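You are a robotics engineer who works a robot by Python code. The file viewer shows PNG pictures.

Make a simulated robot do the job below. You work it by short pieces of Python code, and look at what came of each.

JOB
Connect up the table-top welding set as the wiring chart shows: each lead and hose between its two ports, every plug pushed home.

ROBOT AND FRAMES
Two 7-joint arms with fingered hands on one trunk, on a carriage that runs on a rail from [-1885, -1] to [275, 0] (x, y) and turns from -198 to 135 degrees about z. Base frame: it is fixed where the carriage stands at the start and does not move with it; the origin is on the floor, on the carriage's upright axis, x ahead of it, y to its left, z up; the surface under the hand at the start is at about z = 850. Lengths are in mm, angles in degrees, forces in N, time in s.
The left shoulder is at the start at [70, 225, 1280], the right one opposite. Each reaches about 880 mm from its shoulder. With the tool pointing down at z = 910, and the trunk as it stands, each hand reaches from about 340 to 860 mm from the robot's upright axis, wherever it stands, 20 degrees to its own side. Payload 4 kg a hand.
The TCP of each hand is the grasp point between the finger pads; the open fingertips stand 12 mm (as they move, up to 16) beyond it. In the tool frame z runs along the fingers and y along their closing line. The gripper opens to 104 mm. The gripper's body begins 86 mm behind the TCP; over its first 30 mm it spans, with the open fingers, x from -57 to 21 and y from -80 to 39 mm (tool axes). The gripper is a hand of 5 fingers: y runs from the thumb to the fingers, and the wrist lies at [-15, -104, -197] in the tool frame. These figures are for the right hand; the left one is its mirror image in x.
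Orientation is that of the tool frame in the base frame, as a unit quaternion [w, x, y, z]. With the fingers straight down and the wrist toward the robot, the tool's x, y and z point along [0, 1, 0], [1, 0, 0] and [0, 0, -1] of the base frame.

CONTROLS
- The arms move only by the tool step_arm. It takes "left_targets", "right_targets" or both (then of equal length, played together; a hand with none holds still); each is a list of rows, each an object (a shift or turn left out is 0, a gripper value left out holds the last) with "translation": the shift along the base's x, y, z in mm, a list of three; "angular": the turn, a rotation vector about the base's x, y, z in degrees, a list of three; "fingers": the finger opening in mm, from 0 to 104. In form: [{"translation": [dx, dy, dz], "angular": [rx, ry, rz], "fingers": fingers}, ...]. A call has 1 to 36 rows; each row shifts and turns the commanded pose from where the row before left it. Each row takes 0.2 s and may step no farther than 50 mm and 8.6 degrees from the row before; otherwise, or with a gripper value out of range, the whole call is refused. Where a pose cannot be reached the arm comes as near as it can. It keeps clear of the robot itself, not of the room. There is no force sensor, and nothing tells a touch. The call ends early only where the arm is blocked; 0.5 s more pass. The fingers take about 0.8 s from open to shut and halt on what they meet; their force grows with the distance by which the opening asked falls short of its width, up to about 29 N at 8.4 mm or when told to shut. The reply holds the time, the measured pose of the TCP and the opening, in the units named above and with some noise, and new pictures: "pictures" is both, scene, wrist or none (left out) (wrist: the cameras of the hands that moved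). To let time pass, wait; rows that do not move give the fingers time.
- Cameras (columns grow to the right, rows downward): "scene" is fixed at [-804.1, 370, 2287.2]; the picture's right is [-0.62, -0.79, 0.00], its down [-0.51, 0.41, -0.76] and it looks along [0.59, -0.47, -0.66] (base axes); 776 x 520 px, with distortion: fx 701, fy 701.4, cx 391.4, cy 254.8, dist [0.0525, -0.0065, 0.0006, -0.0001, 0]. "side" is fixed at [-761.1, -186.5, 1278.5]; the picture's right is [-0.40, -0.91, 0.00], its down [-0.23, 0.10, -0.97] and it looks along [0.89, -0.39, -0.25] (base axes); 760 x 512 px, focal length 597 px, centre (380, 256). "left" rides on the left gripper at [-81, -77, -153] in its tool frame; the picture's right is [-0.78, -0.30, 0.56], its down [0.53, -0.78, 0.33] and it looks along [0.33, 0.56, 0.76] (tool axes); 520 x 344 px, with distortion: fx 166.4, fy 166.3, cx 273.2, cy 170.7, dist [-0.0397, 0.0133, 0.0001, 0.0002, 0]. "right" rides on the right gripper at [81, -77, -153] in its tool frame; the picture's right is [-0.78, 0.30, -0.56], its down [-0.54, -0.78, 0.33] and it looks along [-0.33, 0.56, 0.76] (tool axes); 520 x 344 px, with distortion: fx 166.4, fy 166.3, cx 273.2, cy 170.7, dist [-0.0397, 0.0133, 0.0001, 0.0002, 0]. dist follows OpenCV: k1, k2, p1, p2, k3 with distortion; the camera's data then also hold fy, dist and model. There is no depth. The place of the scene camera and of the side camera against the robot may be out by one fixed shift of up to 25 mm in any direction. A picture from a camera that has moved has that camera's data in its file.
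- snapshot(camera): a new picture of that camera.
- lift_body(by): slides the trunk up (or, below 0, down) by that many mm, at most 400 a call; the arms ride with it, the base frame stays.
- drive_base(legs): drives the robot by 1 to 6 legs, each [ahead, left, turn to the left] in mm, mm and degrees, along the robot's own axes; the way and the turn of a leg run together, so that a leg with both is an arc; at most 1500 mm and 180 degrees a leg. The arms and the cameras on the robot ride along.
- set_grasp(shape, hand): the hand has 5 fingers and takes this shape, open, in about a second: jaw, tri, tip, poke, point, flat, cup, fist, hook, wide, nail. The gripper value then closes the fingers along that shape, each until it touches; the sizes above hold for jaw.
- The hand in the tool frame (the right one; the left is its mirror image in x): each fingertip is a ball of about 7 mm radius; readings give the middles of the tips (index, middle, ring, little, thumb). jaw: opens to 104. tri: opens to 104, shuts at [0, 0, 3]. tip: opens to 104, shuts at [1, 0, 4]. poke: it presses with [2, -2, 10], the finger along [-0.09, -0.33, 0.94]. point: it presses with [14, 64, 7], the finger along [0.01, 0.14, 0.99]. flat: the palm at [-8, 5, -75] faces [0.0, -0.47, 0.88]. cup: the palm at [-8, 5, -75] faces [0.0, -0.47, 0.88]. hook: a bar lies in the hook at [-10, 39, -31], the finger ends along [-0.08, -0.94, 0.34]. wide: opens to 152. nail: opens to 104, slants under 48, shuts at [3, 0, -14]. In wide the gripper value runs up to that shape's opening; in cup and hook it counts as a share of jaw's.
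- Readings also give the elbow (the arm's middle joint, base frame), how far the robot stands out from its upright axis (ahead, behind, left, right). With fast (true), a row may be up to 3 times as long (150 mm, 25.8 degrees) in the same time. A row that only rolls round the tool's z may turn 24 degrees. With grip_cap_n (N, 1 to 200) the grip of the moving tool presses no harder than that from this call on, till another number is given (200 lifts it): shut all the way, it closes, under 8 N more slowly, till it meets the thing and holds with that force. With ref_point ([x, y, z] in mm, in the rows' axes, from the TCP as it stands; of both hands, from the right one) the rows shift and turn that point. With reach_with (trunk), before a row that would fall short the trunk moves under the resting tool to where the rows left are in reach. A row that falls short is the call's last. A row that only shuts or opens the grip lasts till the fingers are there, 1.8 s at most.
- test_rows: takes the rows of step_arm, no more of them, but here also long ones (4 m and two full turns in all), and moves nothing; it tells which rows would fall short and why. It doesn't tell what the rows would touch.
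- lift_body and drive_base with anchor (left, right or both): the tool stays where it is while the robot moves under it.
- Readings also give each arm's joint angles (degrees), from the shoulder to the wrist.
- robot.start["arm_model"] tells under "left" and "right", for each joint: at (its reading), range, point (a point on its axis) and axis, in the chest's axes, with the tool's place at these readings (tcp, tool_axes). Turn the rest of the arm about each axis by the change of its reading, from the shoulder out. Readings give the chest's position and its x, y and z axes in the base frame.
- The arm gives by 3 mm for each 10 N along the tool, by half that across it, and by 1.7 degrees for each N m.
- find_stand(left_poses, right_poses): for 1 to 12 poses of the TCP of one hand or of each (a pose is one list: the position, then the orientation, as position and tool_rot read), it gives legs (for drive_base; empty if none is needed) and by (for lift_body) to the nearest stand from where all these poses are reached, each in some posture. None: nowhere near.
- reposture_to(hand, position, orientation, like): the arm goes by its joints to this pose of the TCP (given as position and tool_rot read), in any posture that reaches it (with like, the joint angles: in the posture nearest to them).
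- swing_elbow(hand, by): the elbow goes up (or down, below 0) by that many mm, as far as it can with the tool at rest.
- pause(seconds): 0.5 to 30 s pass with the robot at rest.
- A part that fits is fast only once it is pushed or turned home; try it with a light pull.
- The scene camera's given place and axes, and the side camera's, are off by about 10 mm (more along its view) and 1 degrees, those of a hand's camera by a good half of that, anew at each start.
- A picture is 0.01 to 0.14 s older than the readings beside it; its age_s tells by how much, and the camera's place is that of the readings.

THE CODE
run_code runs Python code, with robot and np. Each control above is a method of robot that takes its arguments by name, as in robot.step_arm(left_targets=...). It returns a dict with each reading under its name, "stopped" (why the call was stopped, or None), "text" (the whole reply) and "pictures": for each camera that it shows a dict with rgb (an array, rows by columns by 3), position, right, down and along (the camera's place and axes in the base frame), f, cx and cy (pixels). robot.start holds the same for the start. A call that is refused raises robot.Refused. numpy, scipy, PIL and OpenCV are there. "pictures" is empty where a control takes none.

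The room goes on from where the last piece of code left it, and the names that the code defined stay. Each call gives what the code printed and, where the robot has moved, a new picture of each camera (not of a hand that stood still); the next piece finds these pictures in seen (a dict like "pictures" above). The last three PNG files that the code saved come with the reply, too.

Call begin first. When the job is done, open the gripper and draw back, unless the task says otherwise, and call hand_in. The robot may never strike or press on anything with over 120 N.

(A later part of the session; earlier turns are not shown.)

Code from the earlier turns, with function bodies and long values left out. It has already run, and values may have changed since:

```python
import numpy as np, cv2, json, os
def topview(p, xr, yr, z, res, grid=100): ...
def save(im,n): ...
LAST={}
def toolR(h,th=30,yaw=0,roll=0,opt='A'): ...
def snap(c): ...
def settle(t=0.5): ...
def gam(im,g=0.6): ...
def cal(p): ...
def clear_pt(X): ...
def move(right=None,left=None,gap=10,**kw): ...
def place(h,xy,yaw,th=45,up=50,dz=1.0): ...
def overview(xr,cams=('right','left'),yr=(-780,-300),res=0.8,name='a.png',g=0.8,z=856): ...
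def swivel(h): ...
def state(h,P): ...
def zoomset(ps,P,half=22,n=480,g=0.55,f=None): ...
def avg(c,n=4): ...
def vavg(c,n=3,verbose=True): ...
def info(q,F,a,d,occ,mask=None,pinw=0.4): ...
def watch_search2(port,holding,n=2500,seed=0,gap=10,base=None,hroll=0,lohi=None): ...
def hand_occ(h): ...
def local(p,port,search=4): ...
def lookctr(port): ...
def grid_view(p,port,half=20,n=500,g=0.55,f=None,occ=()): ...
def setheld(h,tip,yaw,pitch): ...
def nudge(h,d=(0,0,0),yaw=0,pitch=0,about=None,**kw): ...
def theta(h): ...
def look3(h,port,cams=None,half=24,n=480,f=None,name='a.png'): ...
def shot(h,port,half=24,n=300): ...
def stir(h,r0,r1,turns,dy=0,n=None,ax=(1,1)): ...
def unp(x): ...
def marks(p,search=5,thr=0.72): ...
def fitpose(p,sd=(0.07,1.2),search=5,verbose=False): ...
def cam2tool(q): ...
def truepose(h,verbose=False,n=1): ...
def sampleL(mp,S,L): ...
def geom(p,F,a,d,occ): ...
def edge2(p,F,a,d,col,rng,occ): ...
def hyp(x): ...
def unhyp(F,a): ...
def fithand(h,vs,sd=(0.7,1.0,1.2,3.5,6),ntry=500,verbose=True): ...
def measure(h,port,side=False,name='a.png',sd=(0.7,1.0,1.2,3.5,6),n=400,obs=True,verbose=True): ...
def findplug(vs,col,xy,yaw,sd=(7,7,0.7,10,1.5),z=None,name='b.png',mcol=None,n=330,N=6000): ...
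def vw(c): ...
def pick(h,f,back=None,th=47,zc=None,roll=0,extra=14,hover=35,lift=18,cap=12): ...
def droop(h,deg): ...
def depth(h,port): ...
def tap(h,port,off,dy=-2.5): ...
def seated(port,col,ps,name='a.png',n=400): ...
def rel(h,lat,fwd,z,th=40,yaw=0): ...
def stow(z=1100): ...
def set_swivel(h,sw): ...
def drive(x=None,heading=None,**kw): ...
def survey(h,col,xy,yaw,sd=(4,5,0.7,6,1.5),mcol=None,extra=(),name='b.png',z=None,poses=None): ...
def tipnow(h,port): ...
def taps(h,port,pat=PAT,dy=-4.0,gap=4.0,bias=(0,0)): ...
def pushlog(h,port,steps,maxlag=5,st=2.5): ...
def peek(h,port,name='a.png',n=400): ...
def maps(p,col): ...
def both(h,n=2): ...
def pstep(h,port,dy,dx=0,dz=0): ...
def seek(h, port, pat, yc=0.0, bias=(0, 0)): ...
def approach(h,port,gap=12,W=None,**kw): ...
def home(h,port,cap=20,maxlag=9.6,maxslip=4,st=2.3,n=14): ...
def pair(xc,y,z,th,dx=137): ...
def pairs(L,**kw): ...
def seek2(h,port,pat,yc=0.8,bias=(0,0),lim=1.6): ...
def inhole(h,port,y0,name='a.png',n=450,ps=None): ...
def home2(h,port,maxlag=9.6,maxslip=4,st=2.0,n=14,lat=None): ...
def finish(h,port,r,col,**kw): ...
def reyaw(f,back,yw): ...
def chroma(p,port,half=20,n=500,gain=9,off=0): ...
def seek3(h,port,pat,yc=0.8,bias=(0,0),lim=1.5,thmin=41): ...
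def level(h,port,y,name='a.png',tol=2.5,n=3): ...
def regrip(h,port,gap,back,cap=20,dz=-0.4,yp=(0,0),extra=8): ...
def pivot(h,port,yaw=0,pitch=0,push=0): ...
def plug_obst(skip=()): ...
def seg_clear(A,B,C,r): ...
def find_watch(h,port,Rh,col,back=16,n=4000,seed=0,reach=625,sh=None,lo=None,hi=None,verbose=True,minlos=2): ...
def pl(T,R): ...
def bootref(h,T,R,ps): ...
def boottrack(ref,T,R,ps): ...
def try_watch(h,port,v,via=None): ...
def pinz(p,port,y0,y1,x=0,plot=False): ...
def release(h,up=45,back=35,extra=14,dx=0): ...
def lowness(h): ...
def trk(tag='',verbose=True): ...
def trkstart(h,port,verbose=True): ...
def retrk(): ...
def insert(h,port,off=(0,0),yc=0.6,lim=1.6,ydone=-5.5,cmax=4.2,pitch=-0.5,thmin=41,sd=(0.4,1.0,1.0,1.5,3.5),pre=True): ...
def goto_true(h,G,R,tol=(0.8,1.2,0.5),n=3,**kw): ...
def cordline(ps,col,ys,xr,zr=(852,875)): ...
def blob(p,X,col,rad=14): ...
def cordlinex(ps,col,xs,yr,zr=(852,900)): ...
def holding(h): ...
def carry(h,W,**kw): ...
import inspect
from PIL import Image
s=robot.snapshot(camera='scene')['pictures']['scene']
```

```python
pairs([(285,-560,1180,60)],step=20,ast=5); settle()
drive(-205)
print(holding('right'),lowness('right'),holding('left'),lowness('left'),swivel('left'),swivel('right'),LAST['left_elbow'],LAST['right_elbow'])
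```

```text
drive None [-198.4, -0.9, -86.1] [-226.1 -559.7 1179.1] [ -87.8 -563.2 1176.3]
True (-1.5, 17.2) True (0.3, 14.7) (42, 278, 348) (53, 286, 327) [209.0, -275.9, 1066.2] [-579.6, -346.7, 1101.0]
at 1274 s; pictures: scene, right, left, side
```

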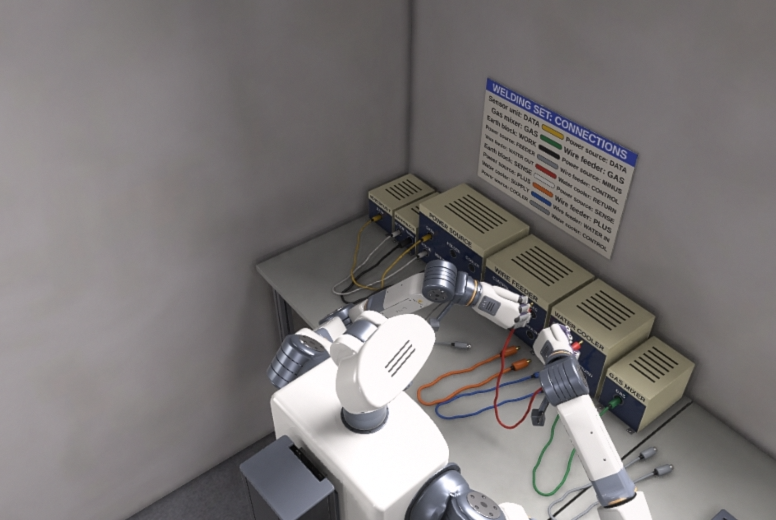

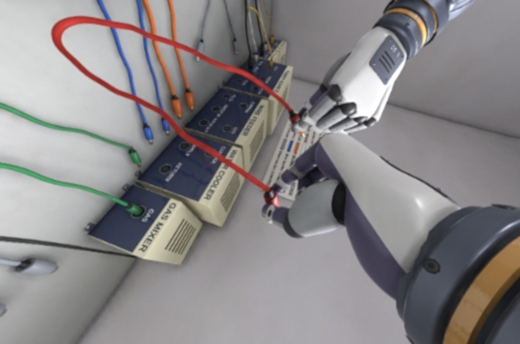

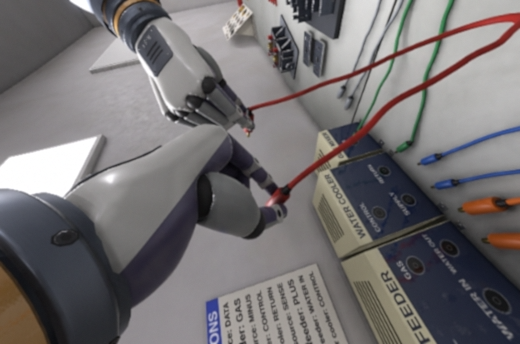

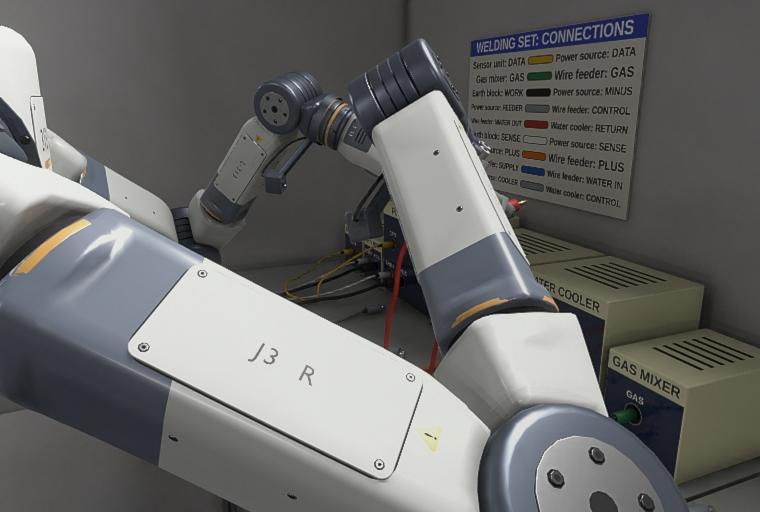

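```python
pairs([(-158,-535,1130,58),(-158,-545,1070,55),(-158,-590,990,50),(-158,-625,915,47)],step=20,ast=5); settle()
print(holding('right'),lowness('right'),holding('left'),lowness('left'),swivel('left'),swivel('right'),LAST['left_elbow'],LAST['right_elbow'])
save(gam(topview(cal(snap('scene')),(-500,200),(-800,-280),856,0.8,50),0.9),'a.png')
```

```text
True (-1.5, 17.2) True (0.2, 15.3) (44, 232, 477) (57, 237, 458) [186.9, -223.4, 996.8] [-575.6, -290.7, 1029.4]
at 1279 s; pictures: scene, right, left, side, a.png
```

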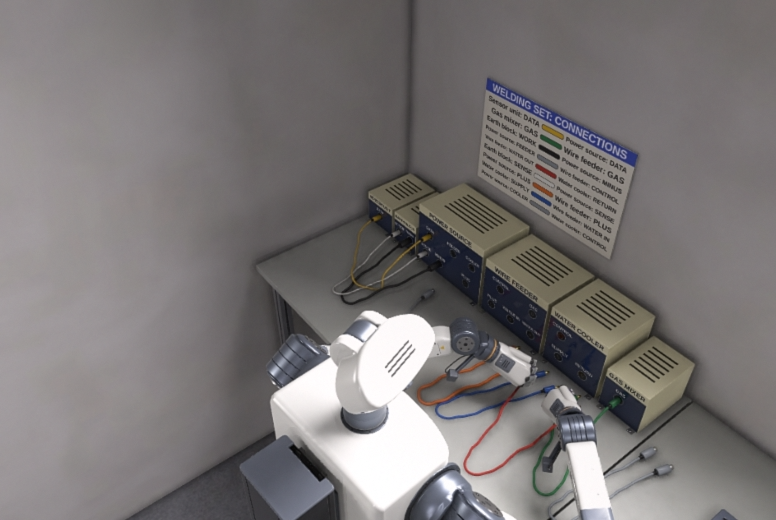

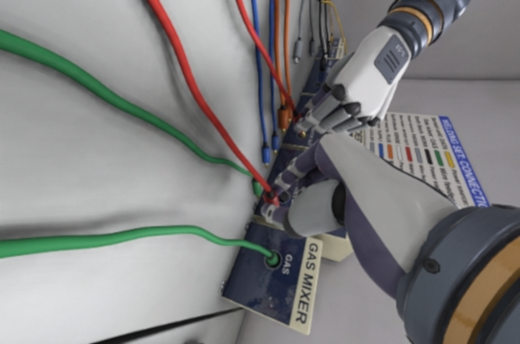

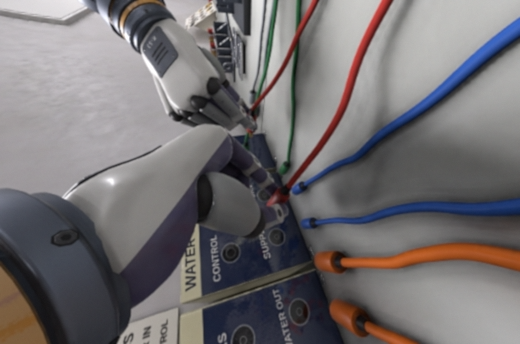

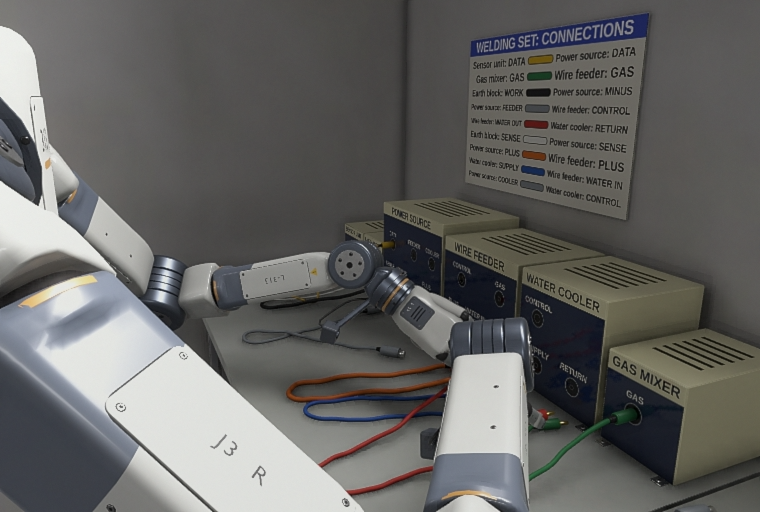

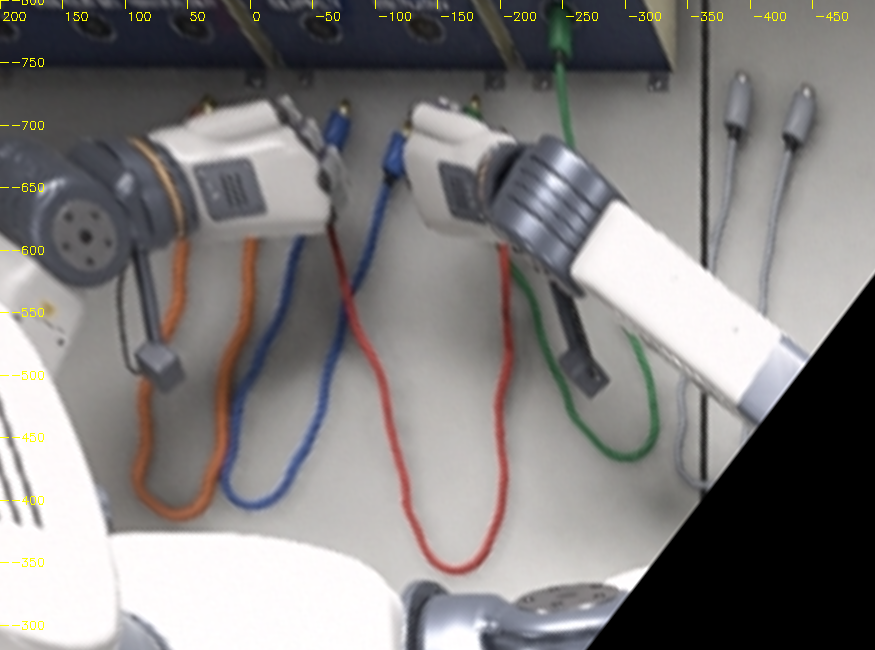

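```python
move(right=(np.array([-278,-600,935.]),toolR('right',47,-8)),left=(np.array([-134,-612,905.]),toolR('left',47,-5)),quiet=True,step=15,ast=5)
fl=place('left',(-134,-615),-8,th=47,up=60); print(fl['F'],fl['yp'])
move(left=(np.array([-20,-600,950.]),toolR('left',35,0)),quiet=True)
carry('right',[(np.array([-176,-585,905.]),toolR('right',47,0))],step=15,ast=5)
overview((-400,100),cams=('left',))
```

```text
[-134.4 -629.5  862.1] [-8.9 13. ]
at 1291 s; pictures: scene, right, left, side, a.png
```

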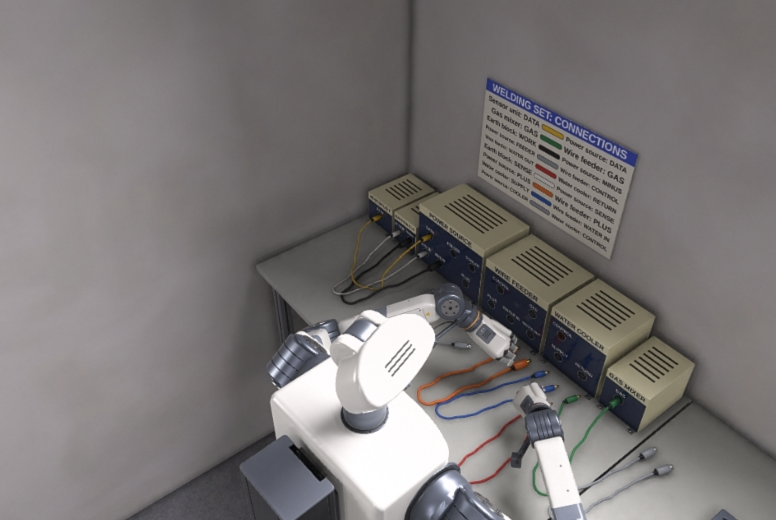

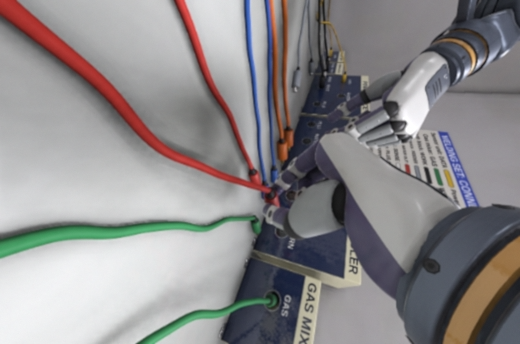

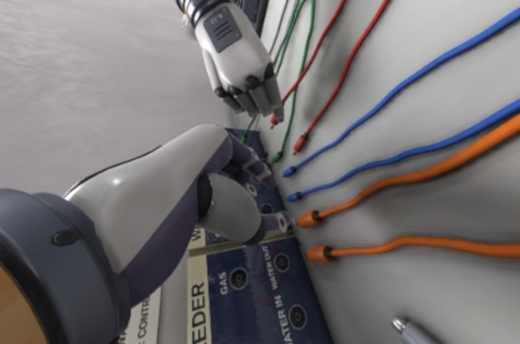

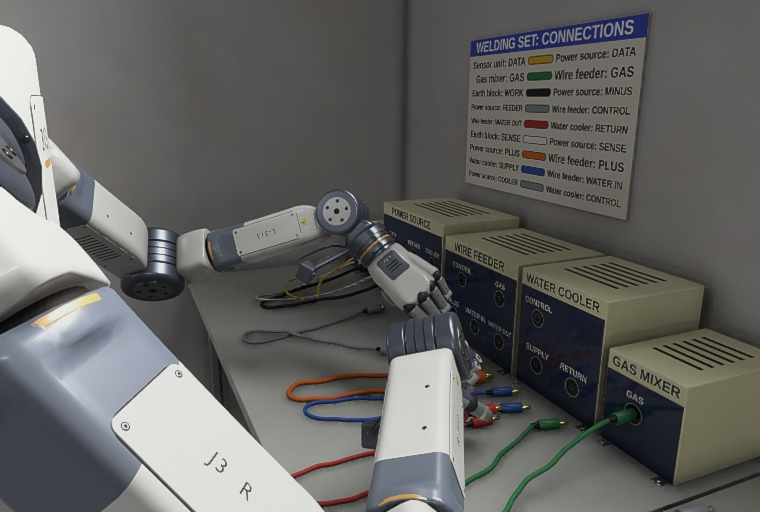

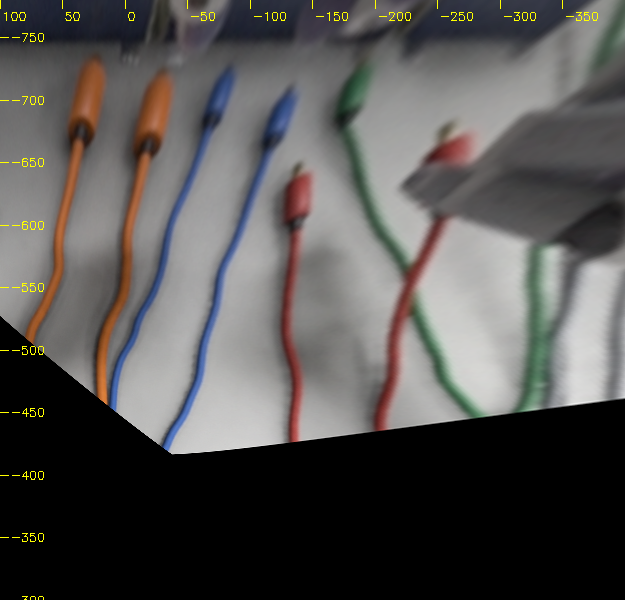

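```python
fr=place('right',(-176,-572),-3,th=47,up=60); print(fr['F'],fr['yp'])
move(left=(np.array([20,-600,960.]),toolR('left',35,0)),quiet=True)
fg=survey('right','green',(-182,-712),-18)
```

```text
[-177.5 -590.4  858.4] [-3.1 -1.9]
green F [-181.1 -711.4  858.5] yp [-14.3   0.3] n [52, 47] score 62
at 1303 s; pictures: scene, right, left, side, b.png
```

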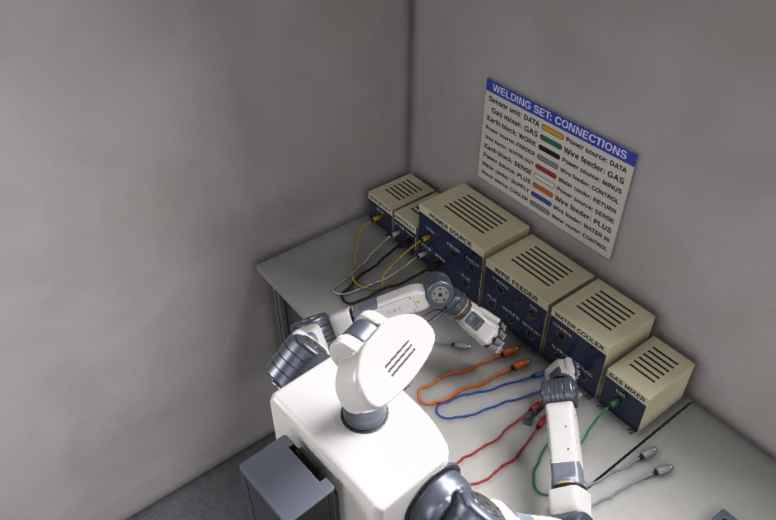

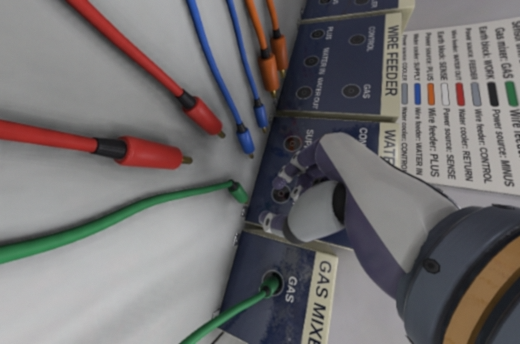

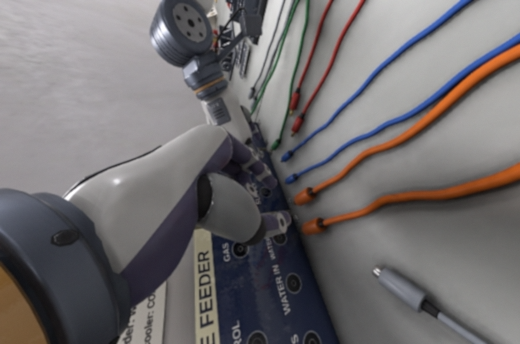

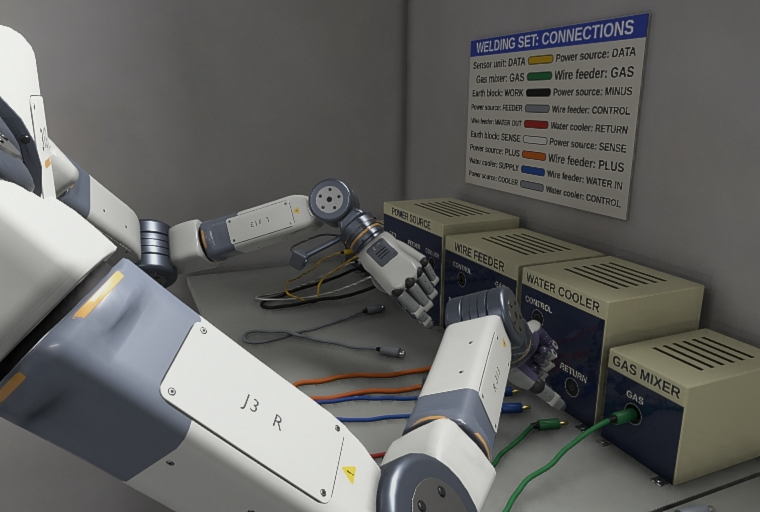

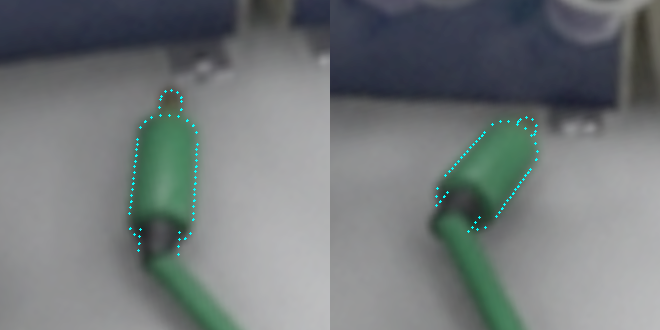

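```python
pick('right',fg,back=16,cap=12,th=47,zc=858.3,extra=12)
print(holding('right'),lowness('right'))
carry('right',[(np.array([-222,-655,888.]),toolR('right',47,-3))],step=12,ast=5)
fg=place('right',(-223,-655),-3,th=47,up=60); print(fg['F'],fg['yp'])
move(right=(np.array([-200,-580,960.]),toolR('right',28,-10)),quiet=True); settle()
overview((-400,100),cams=('right',))
```

```text
right pick err [0.7 0.2 0.4] w 8.6 [1.4, 11.1, 3.5] [0.4, -14.7, 3.4]
True (-0.3, 17.0)
[-224.9 -671.4  858.7] [-3.1  0.3]
at 1319 s; pictures: scene, right, side, a.png
```

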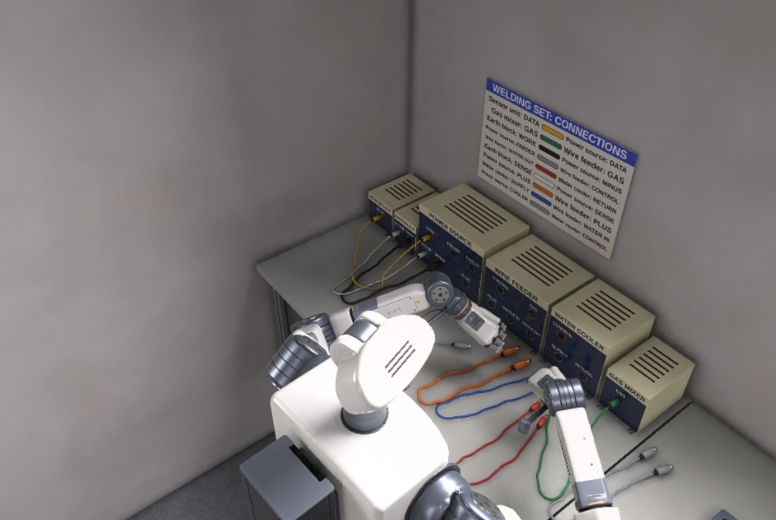

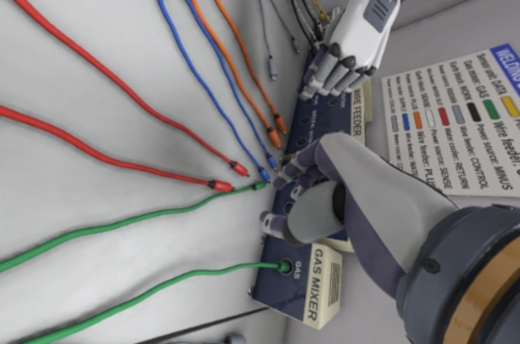

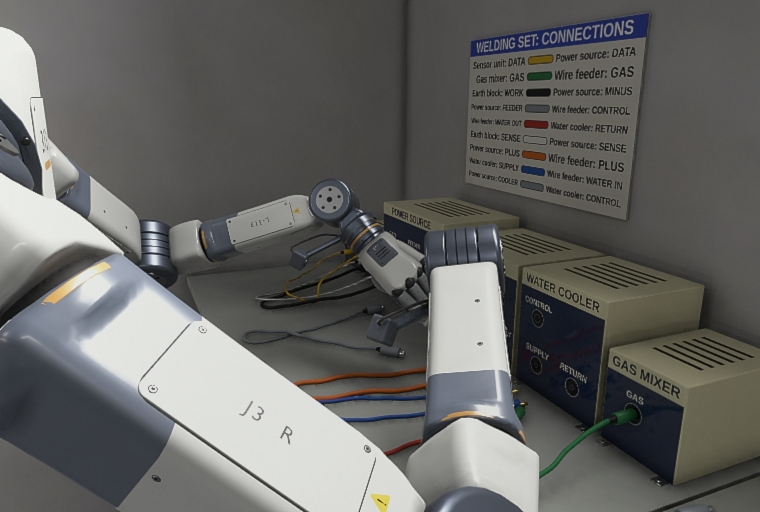

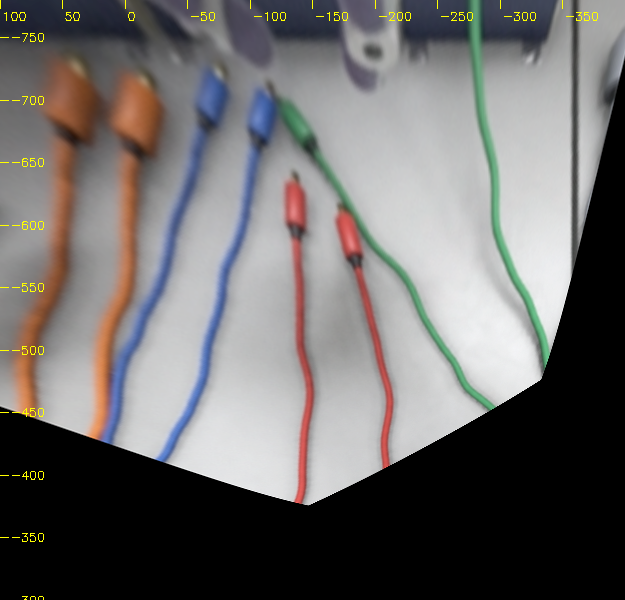

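```python
stow(1080)
drive(215)
f=survey('right','grey',(114,-614),-45,mcol='greyt',poses=[((25,0,80),28,-40),((0,0,45),45,-45)])
```

```text
left swivel (35, 239, 460) [216.5, -257.7, 1048.2]
drive None [224.0, -0.3, -86.2] [ 123.7 -627.4 1077.7] [ 434.2 -607.2 1081. ]
grey F [ 115.8 -610.8  859.9] yp [-48.6  -0.7] n [48, 39] score 36
at 1330 s; pictures: scene, right, left, side, b.png
```

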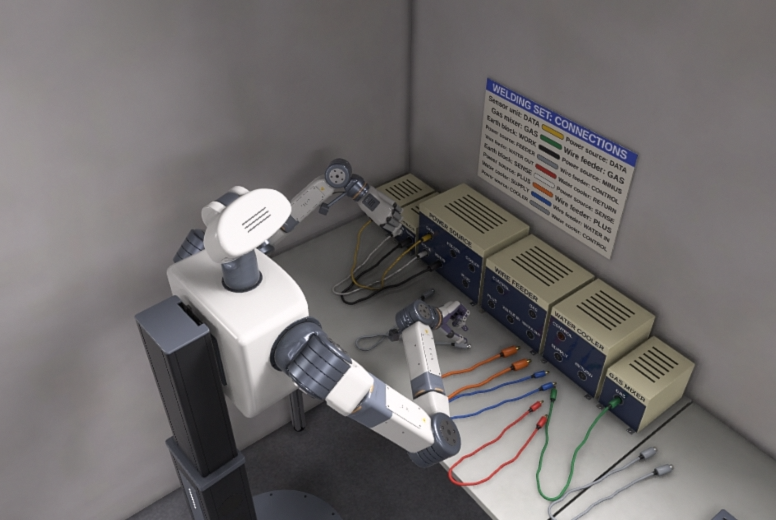

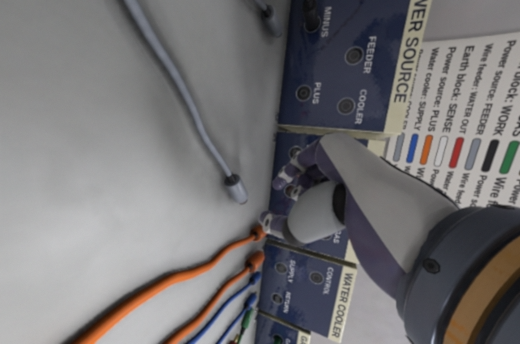

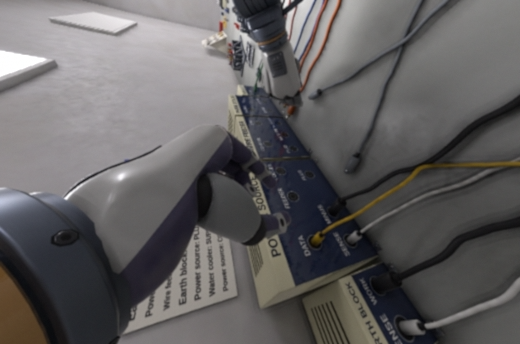

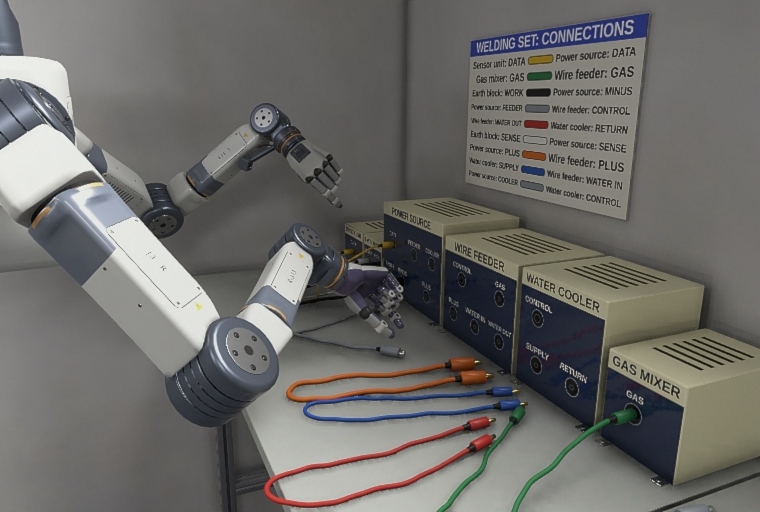

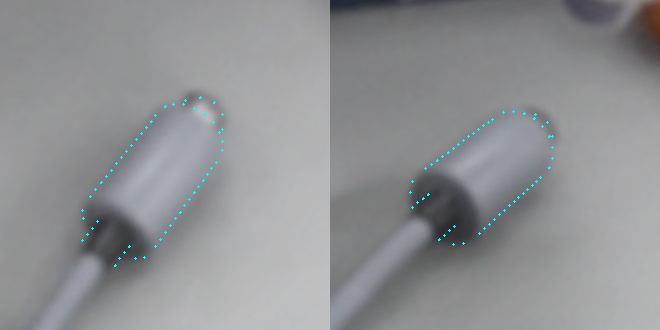

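```python
pick('right',f,back=20,cap=12,th=47,zc=860.3,extra=12)
print(holding('right'),lowness('right'))
move(left=(np.array([500,-620,1110.]),toolR('left',40,-10)),quiet=True); print(LAST['left_elbow'])
carry('right',[(np.array([200,-620,905.]),toolR('right',47,-28)),(np.array([300,-630,915.]),toolR('right',47,-5)),(np.array([388,-620,905.]),toolR('right',47,12))],step=15,ast=5)
settle(); print(holding('right'),lowness('right'))
overview((100,600),cams=('left',))
```

```text
right pick err [-0.4  0.3 -0.6] w 11.6 [0.1, 10.6, 4.1] [-0.3, -16.7, 2.8]
True (-0.4, 19.9)
[654.6, -266.1, 1079.5]
True (-1.5, 20.8)
at 1344 s; pictures: scene, right, left, side, a.png
```

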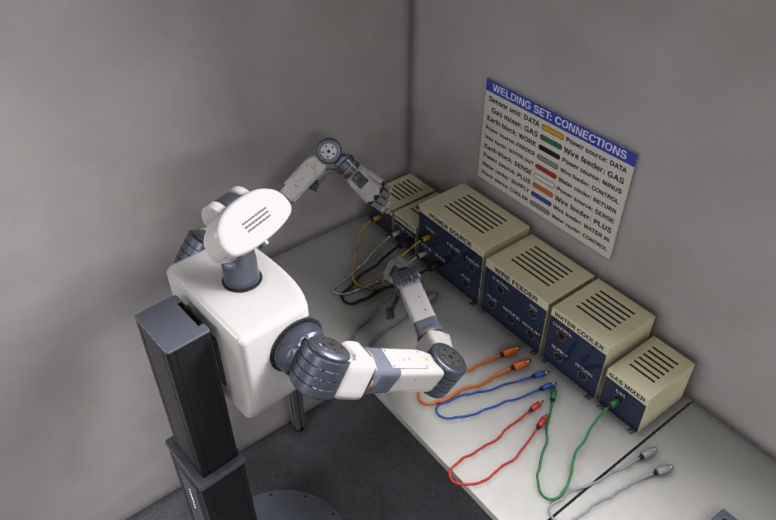

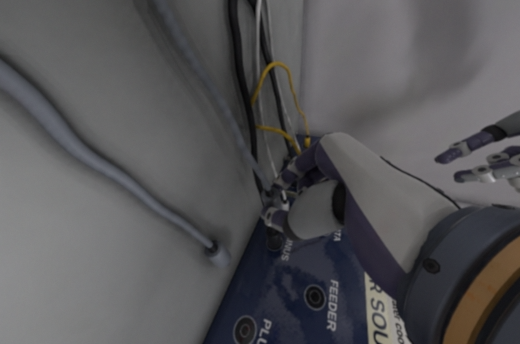

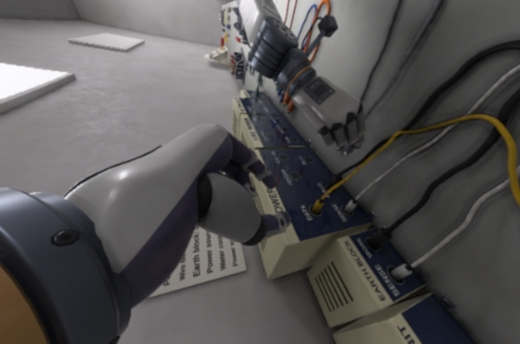

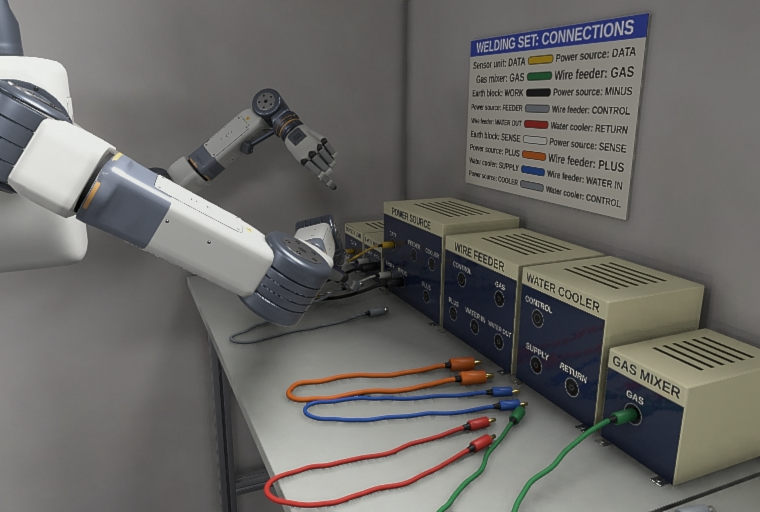

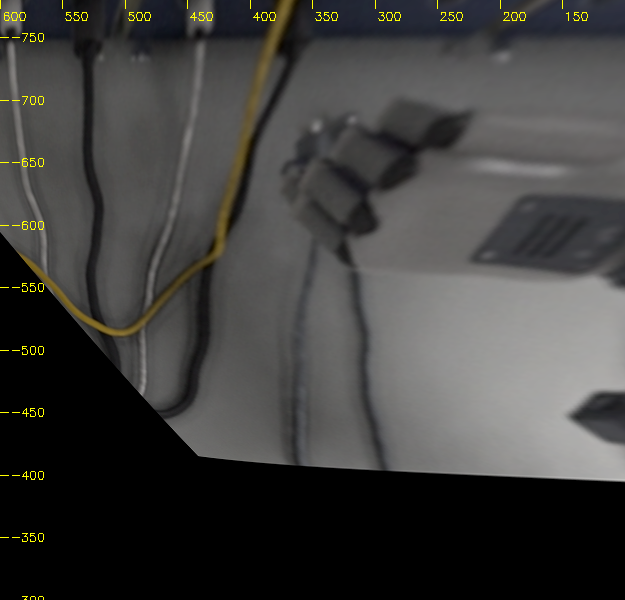

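```python
f=place('right',(381,-612),6,th=47,up=55); print(f['F'],f['yp'])
move(right=(np.array([250,-560,960.]),toolR('right',28,-10)),quiet=True); settle(1.0)
overview((0,600),cams=('right',))
```

```text
[ 380.9 -632.9  861.3] [ 6.3 -0.6]
at 1353 s; pictures: scene, right, side, a.png
```

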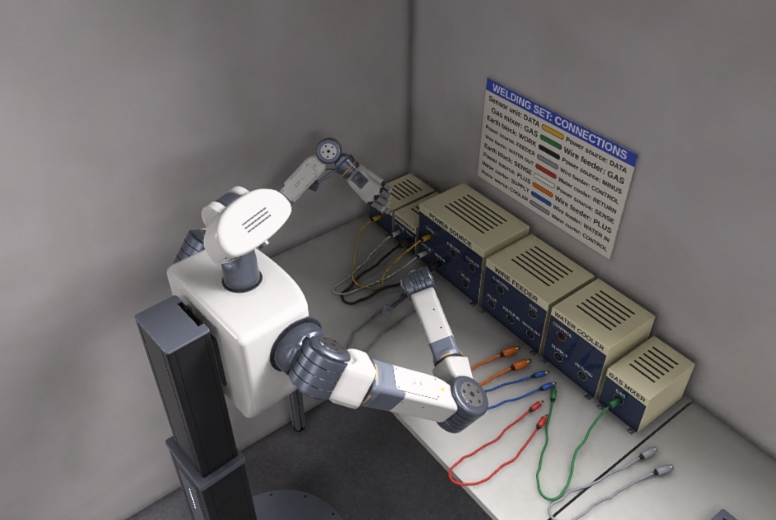

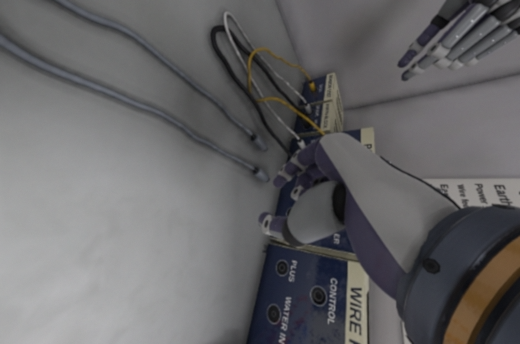

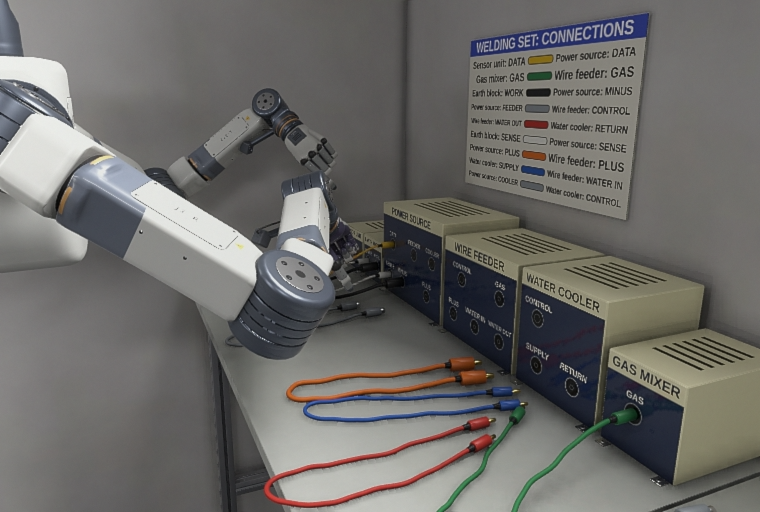

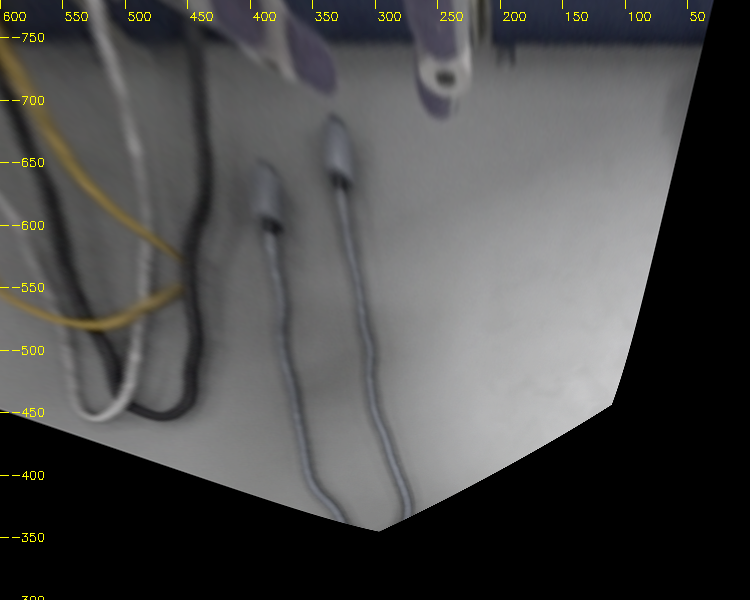

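```python
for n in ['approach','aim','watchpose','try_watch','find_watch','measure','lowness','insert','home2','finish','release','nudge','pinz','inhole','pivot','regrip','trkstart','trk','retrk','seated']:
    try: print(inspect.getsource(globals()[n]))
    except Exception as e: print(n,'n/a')
stow(1060)
drive(110)
```

```text
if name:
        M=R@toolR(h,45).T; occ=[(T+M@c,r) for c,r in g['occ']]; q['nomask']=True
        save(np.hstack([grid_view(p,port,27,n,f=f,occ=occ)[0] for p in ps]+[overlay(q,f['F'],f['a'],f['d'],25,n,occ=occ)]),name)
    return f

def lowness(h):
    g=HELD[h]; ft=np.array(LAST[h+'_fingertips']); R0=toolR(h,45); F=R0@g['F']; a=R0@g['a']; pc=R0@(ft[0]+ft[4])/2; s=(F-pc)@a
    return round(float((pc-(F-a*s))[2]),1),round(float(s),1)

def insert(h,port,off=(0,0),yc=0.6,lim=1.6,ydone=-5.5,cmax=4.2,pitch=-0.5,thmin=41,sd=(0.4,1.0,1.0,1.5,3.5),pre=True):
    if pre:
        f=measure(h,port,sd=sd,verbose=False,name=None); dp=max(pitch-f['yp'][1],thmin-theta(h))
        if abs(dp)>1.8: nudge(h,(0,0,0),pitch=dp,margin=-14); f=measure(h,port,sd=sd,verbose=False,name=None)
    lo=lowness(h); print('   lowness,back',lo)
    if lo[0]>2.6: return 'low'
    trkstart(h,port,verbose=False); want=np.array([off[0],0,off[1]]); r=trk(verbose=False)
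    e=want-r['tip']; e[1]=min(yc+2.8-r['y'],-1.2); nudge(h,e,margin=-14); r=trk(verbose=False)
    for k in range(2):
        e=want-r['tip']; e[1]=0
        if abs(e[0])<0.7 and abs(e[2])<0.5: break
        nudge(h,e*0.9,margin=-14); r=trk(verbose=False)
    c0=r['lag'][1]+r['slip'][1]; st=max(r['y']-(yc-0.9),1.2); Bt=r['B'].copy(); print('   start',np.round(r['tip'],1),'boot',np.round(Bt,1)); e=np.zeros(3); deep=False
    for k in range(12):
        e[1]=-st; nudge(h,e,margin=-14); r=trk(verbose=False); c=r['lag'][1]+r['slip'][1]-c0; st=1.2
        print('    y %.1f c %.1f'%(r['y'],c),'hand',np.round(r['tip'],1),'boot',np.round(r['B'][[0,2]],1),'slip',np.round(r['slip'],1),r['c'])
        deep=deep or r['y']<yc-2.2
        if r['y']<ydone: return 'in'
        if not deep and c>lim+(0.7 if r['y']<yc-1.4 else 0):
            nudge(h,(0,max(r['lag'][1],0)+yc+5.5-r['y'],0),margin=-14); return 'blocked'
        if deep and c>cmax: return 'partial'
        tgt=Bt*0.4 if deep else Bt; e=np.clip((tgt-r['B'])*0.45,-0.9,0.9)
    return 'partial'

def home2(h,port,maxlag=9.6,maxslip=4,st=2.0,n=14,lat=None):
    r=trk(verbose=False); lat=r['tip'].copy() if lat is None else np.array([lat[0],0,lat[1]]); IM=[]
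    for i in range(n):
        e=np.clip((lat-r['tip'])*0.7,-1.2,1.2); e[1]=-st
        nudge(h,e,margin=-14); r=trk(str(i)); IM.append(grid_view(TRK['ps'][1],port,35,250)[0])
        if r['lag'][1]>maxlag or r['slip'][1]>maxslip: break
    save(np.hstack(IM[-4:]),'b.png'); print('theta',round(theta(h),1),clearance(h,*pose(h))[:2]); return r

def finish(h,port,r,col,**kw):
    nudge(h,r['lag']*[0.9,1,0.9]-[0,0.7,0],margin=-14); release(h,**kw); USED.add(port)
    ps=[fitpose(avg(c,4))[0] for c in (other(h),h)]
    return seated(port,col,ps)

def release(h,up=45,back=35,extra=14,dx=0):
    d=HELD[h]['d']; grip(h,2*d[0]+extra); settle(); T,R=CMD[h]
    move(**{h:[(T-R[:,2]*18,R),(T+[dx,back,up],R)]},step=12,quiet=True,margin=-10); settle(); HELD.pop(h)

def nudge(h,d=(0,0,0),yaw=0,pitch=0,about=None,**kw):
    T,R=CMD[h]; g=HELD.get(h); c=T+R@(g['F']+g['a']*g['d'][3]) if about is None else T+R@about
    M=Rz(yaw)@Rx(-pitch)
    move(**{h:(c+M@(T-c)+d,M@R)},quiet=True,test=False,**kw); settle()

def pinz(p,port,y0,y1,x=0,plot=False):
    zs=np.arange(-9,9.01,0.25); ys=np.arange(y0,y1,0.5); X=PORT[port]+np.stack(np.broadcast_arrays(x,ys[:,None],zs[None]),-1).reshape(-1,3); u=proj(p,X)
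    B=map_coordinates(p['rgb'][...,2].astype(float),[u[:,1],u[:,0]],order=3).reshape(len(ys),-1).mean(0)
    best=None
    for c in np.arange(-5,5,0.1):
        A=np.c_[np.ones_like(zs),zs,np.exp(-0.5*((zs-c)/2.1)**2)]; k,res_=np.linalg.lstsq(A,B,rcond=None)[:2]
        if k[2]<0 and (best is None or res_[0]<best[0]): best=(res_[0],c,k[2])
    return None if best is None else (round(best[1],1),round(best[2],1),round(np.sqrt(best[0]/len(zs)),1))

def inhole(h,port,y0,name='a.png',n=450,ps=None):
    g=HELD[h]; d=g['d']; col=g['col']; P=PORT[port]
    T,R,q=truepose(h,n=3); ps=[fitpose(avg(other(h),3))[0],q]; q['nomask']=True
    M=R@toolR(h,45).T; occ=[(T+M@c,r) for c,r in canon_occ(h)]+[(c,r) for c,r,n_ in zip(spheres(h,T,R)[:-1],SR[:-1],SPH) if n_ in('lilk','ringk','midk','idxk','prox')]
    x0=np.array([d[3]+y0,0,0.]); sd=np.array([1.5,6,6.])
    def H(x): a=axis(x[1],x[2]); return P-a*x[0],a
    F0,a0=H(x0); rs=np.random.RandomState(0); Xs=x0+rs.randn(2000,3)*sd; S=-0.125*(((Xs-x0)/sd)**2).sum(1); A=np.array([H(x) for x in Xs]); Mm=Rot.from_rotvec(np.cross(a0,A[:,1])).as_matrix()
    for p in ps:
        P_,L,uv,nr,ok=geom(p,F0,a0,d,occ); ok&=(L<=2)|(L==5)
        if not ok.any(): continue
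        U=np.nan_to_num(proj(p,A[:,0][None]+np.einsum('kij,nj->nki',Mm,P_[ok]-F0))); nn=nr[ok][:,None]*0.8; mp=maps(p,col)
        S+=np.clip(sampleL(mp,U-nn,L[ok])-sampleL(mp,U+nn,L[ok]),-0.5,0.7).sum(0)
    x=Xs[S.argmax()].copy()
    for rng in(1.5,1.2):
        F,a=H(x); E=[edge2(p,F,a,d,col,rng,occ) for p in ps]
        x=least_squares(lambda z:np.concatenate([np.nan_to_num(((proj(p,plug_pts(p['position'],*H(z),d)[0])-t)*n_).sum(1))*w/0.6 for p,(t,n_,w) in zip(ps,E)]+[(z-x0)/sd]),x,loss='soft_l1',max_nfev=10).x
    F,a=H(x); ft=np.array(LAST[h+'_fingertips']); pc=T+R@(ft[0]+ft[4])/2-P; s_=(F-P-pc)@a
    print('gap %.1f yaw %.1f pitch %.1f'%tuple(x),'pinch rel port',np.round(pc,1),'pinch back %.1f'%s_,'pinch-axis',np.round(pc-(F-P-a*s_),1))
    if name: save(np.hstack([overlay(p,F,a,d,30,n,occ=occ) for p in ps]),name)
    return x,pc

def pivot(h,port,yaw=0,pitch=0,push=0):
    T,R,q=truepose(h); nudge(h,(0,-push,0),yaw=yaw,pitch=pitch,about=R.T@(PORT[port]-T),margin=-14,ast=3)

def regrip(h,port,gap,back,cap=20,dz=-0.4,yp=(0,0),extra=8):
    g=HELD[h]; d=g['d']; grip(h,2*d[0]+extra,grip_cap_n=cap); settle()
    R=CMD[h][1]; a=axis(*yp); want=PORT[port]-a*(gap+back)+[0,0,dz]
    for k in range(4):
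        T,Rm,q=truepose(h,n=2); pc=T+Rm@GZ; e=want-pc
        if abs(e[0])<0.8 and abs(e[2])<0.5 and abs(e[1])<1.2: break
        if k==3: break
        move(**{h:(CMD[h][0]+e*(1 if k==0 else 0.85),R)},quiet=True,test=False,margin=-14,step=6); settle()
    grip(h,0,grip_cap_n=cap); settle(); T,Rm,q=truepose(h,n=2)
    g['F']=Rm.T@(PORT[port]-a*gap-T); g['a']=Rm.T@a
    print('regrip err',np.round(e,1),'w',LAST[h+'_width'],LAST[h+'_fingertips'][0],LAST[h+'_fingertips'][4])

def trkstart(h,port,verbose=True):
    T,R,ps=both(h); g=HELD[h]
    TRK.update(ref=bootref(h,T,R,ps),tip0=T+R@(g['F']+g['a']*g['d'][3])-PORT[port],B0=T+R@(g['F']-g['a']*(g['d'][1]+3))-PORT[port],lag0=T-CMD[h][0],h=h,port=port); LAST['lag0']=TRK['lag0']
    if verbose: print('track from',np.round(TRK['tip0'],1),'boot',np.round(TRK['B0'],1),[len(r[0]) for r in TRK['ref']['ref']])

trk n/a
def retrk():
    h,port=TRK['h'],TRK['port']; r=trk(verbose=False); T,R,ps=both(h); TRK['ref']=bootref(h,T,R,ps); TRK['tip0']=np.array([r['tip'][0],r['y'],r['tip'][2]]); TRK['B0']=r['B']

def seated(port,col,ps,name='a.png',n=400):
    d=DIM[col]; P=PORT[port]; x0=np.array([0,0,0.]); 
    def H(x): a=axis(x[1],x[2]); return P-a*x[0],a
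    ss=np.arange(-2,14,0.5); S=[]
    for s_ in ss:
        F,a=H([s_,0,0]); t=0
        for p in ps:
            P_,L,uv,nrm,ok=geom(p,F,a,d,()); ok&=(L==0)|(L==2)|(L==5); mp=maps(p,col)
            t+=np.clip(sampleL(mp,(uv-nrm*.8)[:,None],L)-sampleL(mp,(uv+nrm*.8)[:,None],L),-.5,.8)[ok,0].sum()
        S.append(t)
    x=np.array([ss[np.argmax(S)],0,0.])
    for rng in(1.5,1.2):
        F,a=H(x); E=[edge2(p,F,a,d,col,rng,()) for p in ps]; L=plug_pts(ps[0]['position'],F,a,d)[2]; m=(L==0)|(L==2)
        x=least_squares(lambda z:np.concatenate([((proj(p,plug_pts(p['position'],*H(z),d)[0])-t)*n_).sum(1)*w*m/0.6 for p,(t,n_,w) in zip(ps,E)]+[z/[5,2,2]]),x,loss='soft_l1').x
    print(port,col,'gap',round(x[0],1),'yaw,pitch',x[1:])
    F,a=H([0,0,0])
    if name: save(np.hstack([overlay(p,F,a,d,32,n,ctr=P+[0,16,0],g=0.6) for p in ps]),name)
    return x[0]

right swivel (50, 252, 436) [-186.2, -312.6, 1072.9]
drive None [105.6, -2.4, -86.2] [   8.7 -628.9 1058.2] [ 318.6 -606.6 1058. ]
at 1359 s; pictures: scene, right, left, side
```

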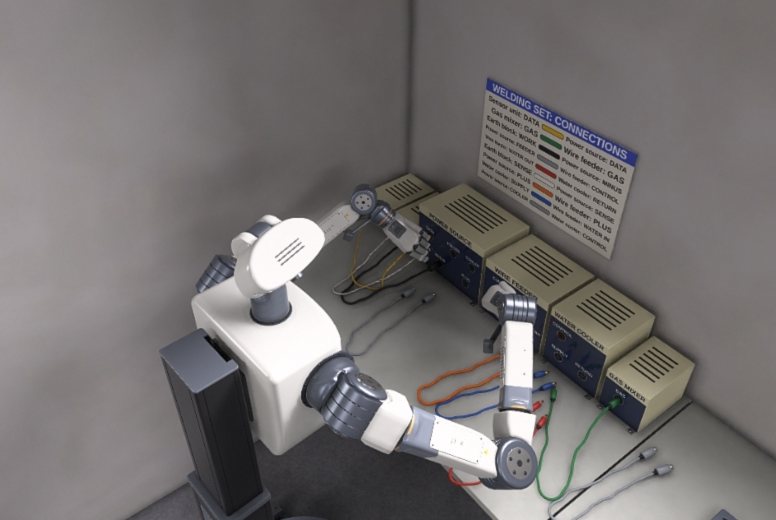

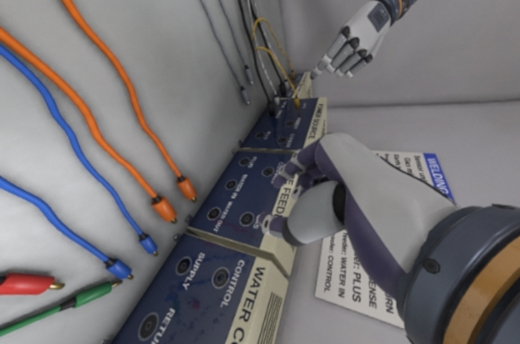

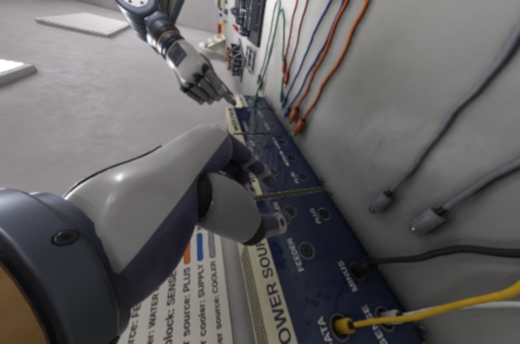

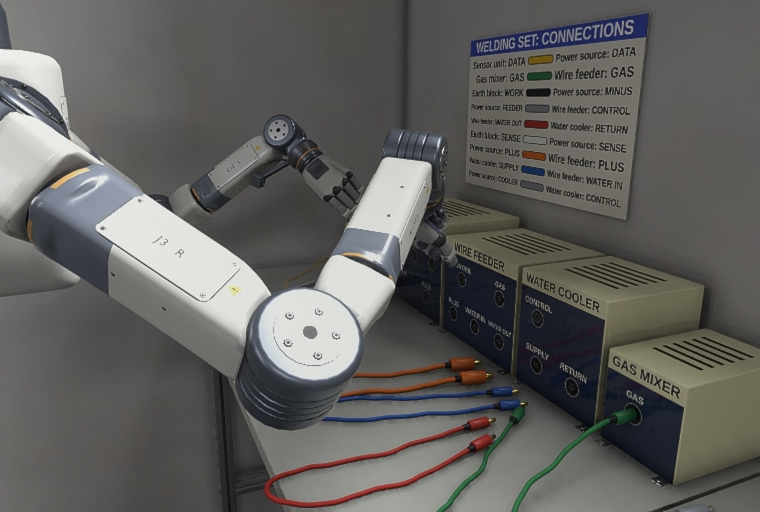

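```python
move(right=(np.array([-150,-620,1000.]),toolR('right',35,0)),quiet=True)
f=survey('left','orange',(27,-705),-11,extra=('right',))
```

```text
orange F [  27.7 -704.   862.3] yp [-11.5  -0.4] n [52, 48, 56] score 85
at 1364 s; pictures: scene, right, left, side, b.png
```

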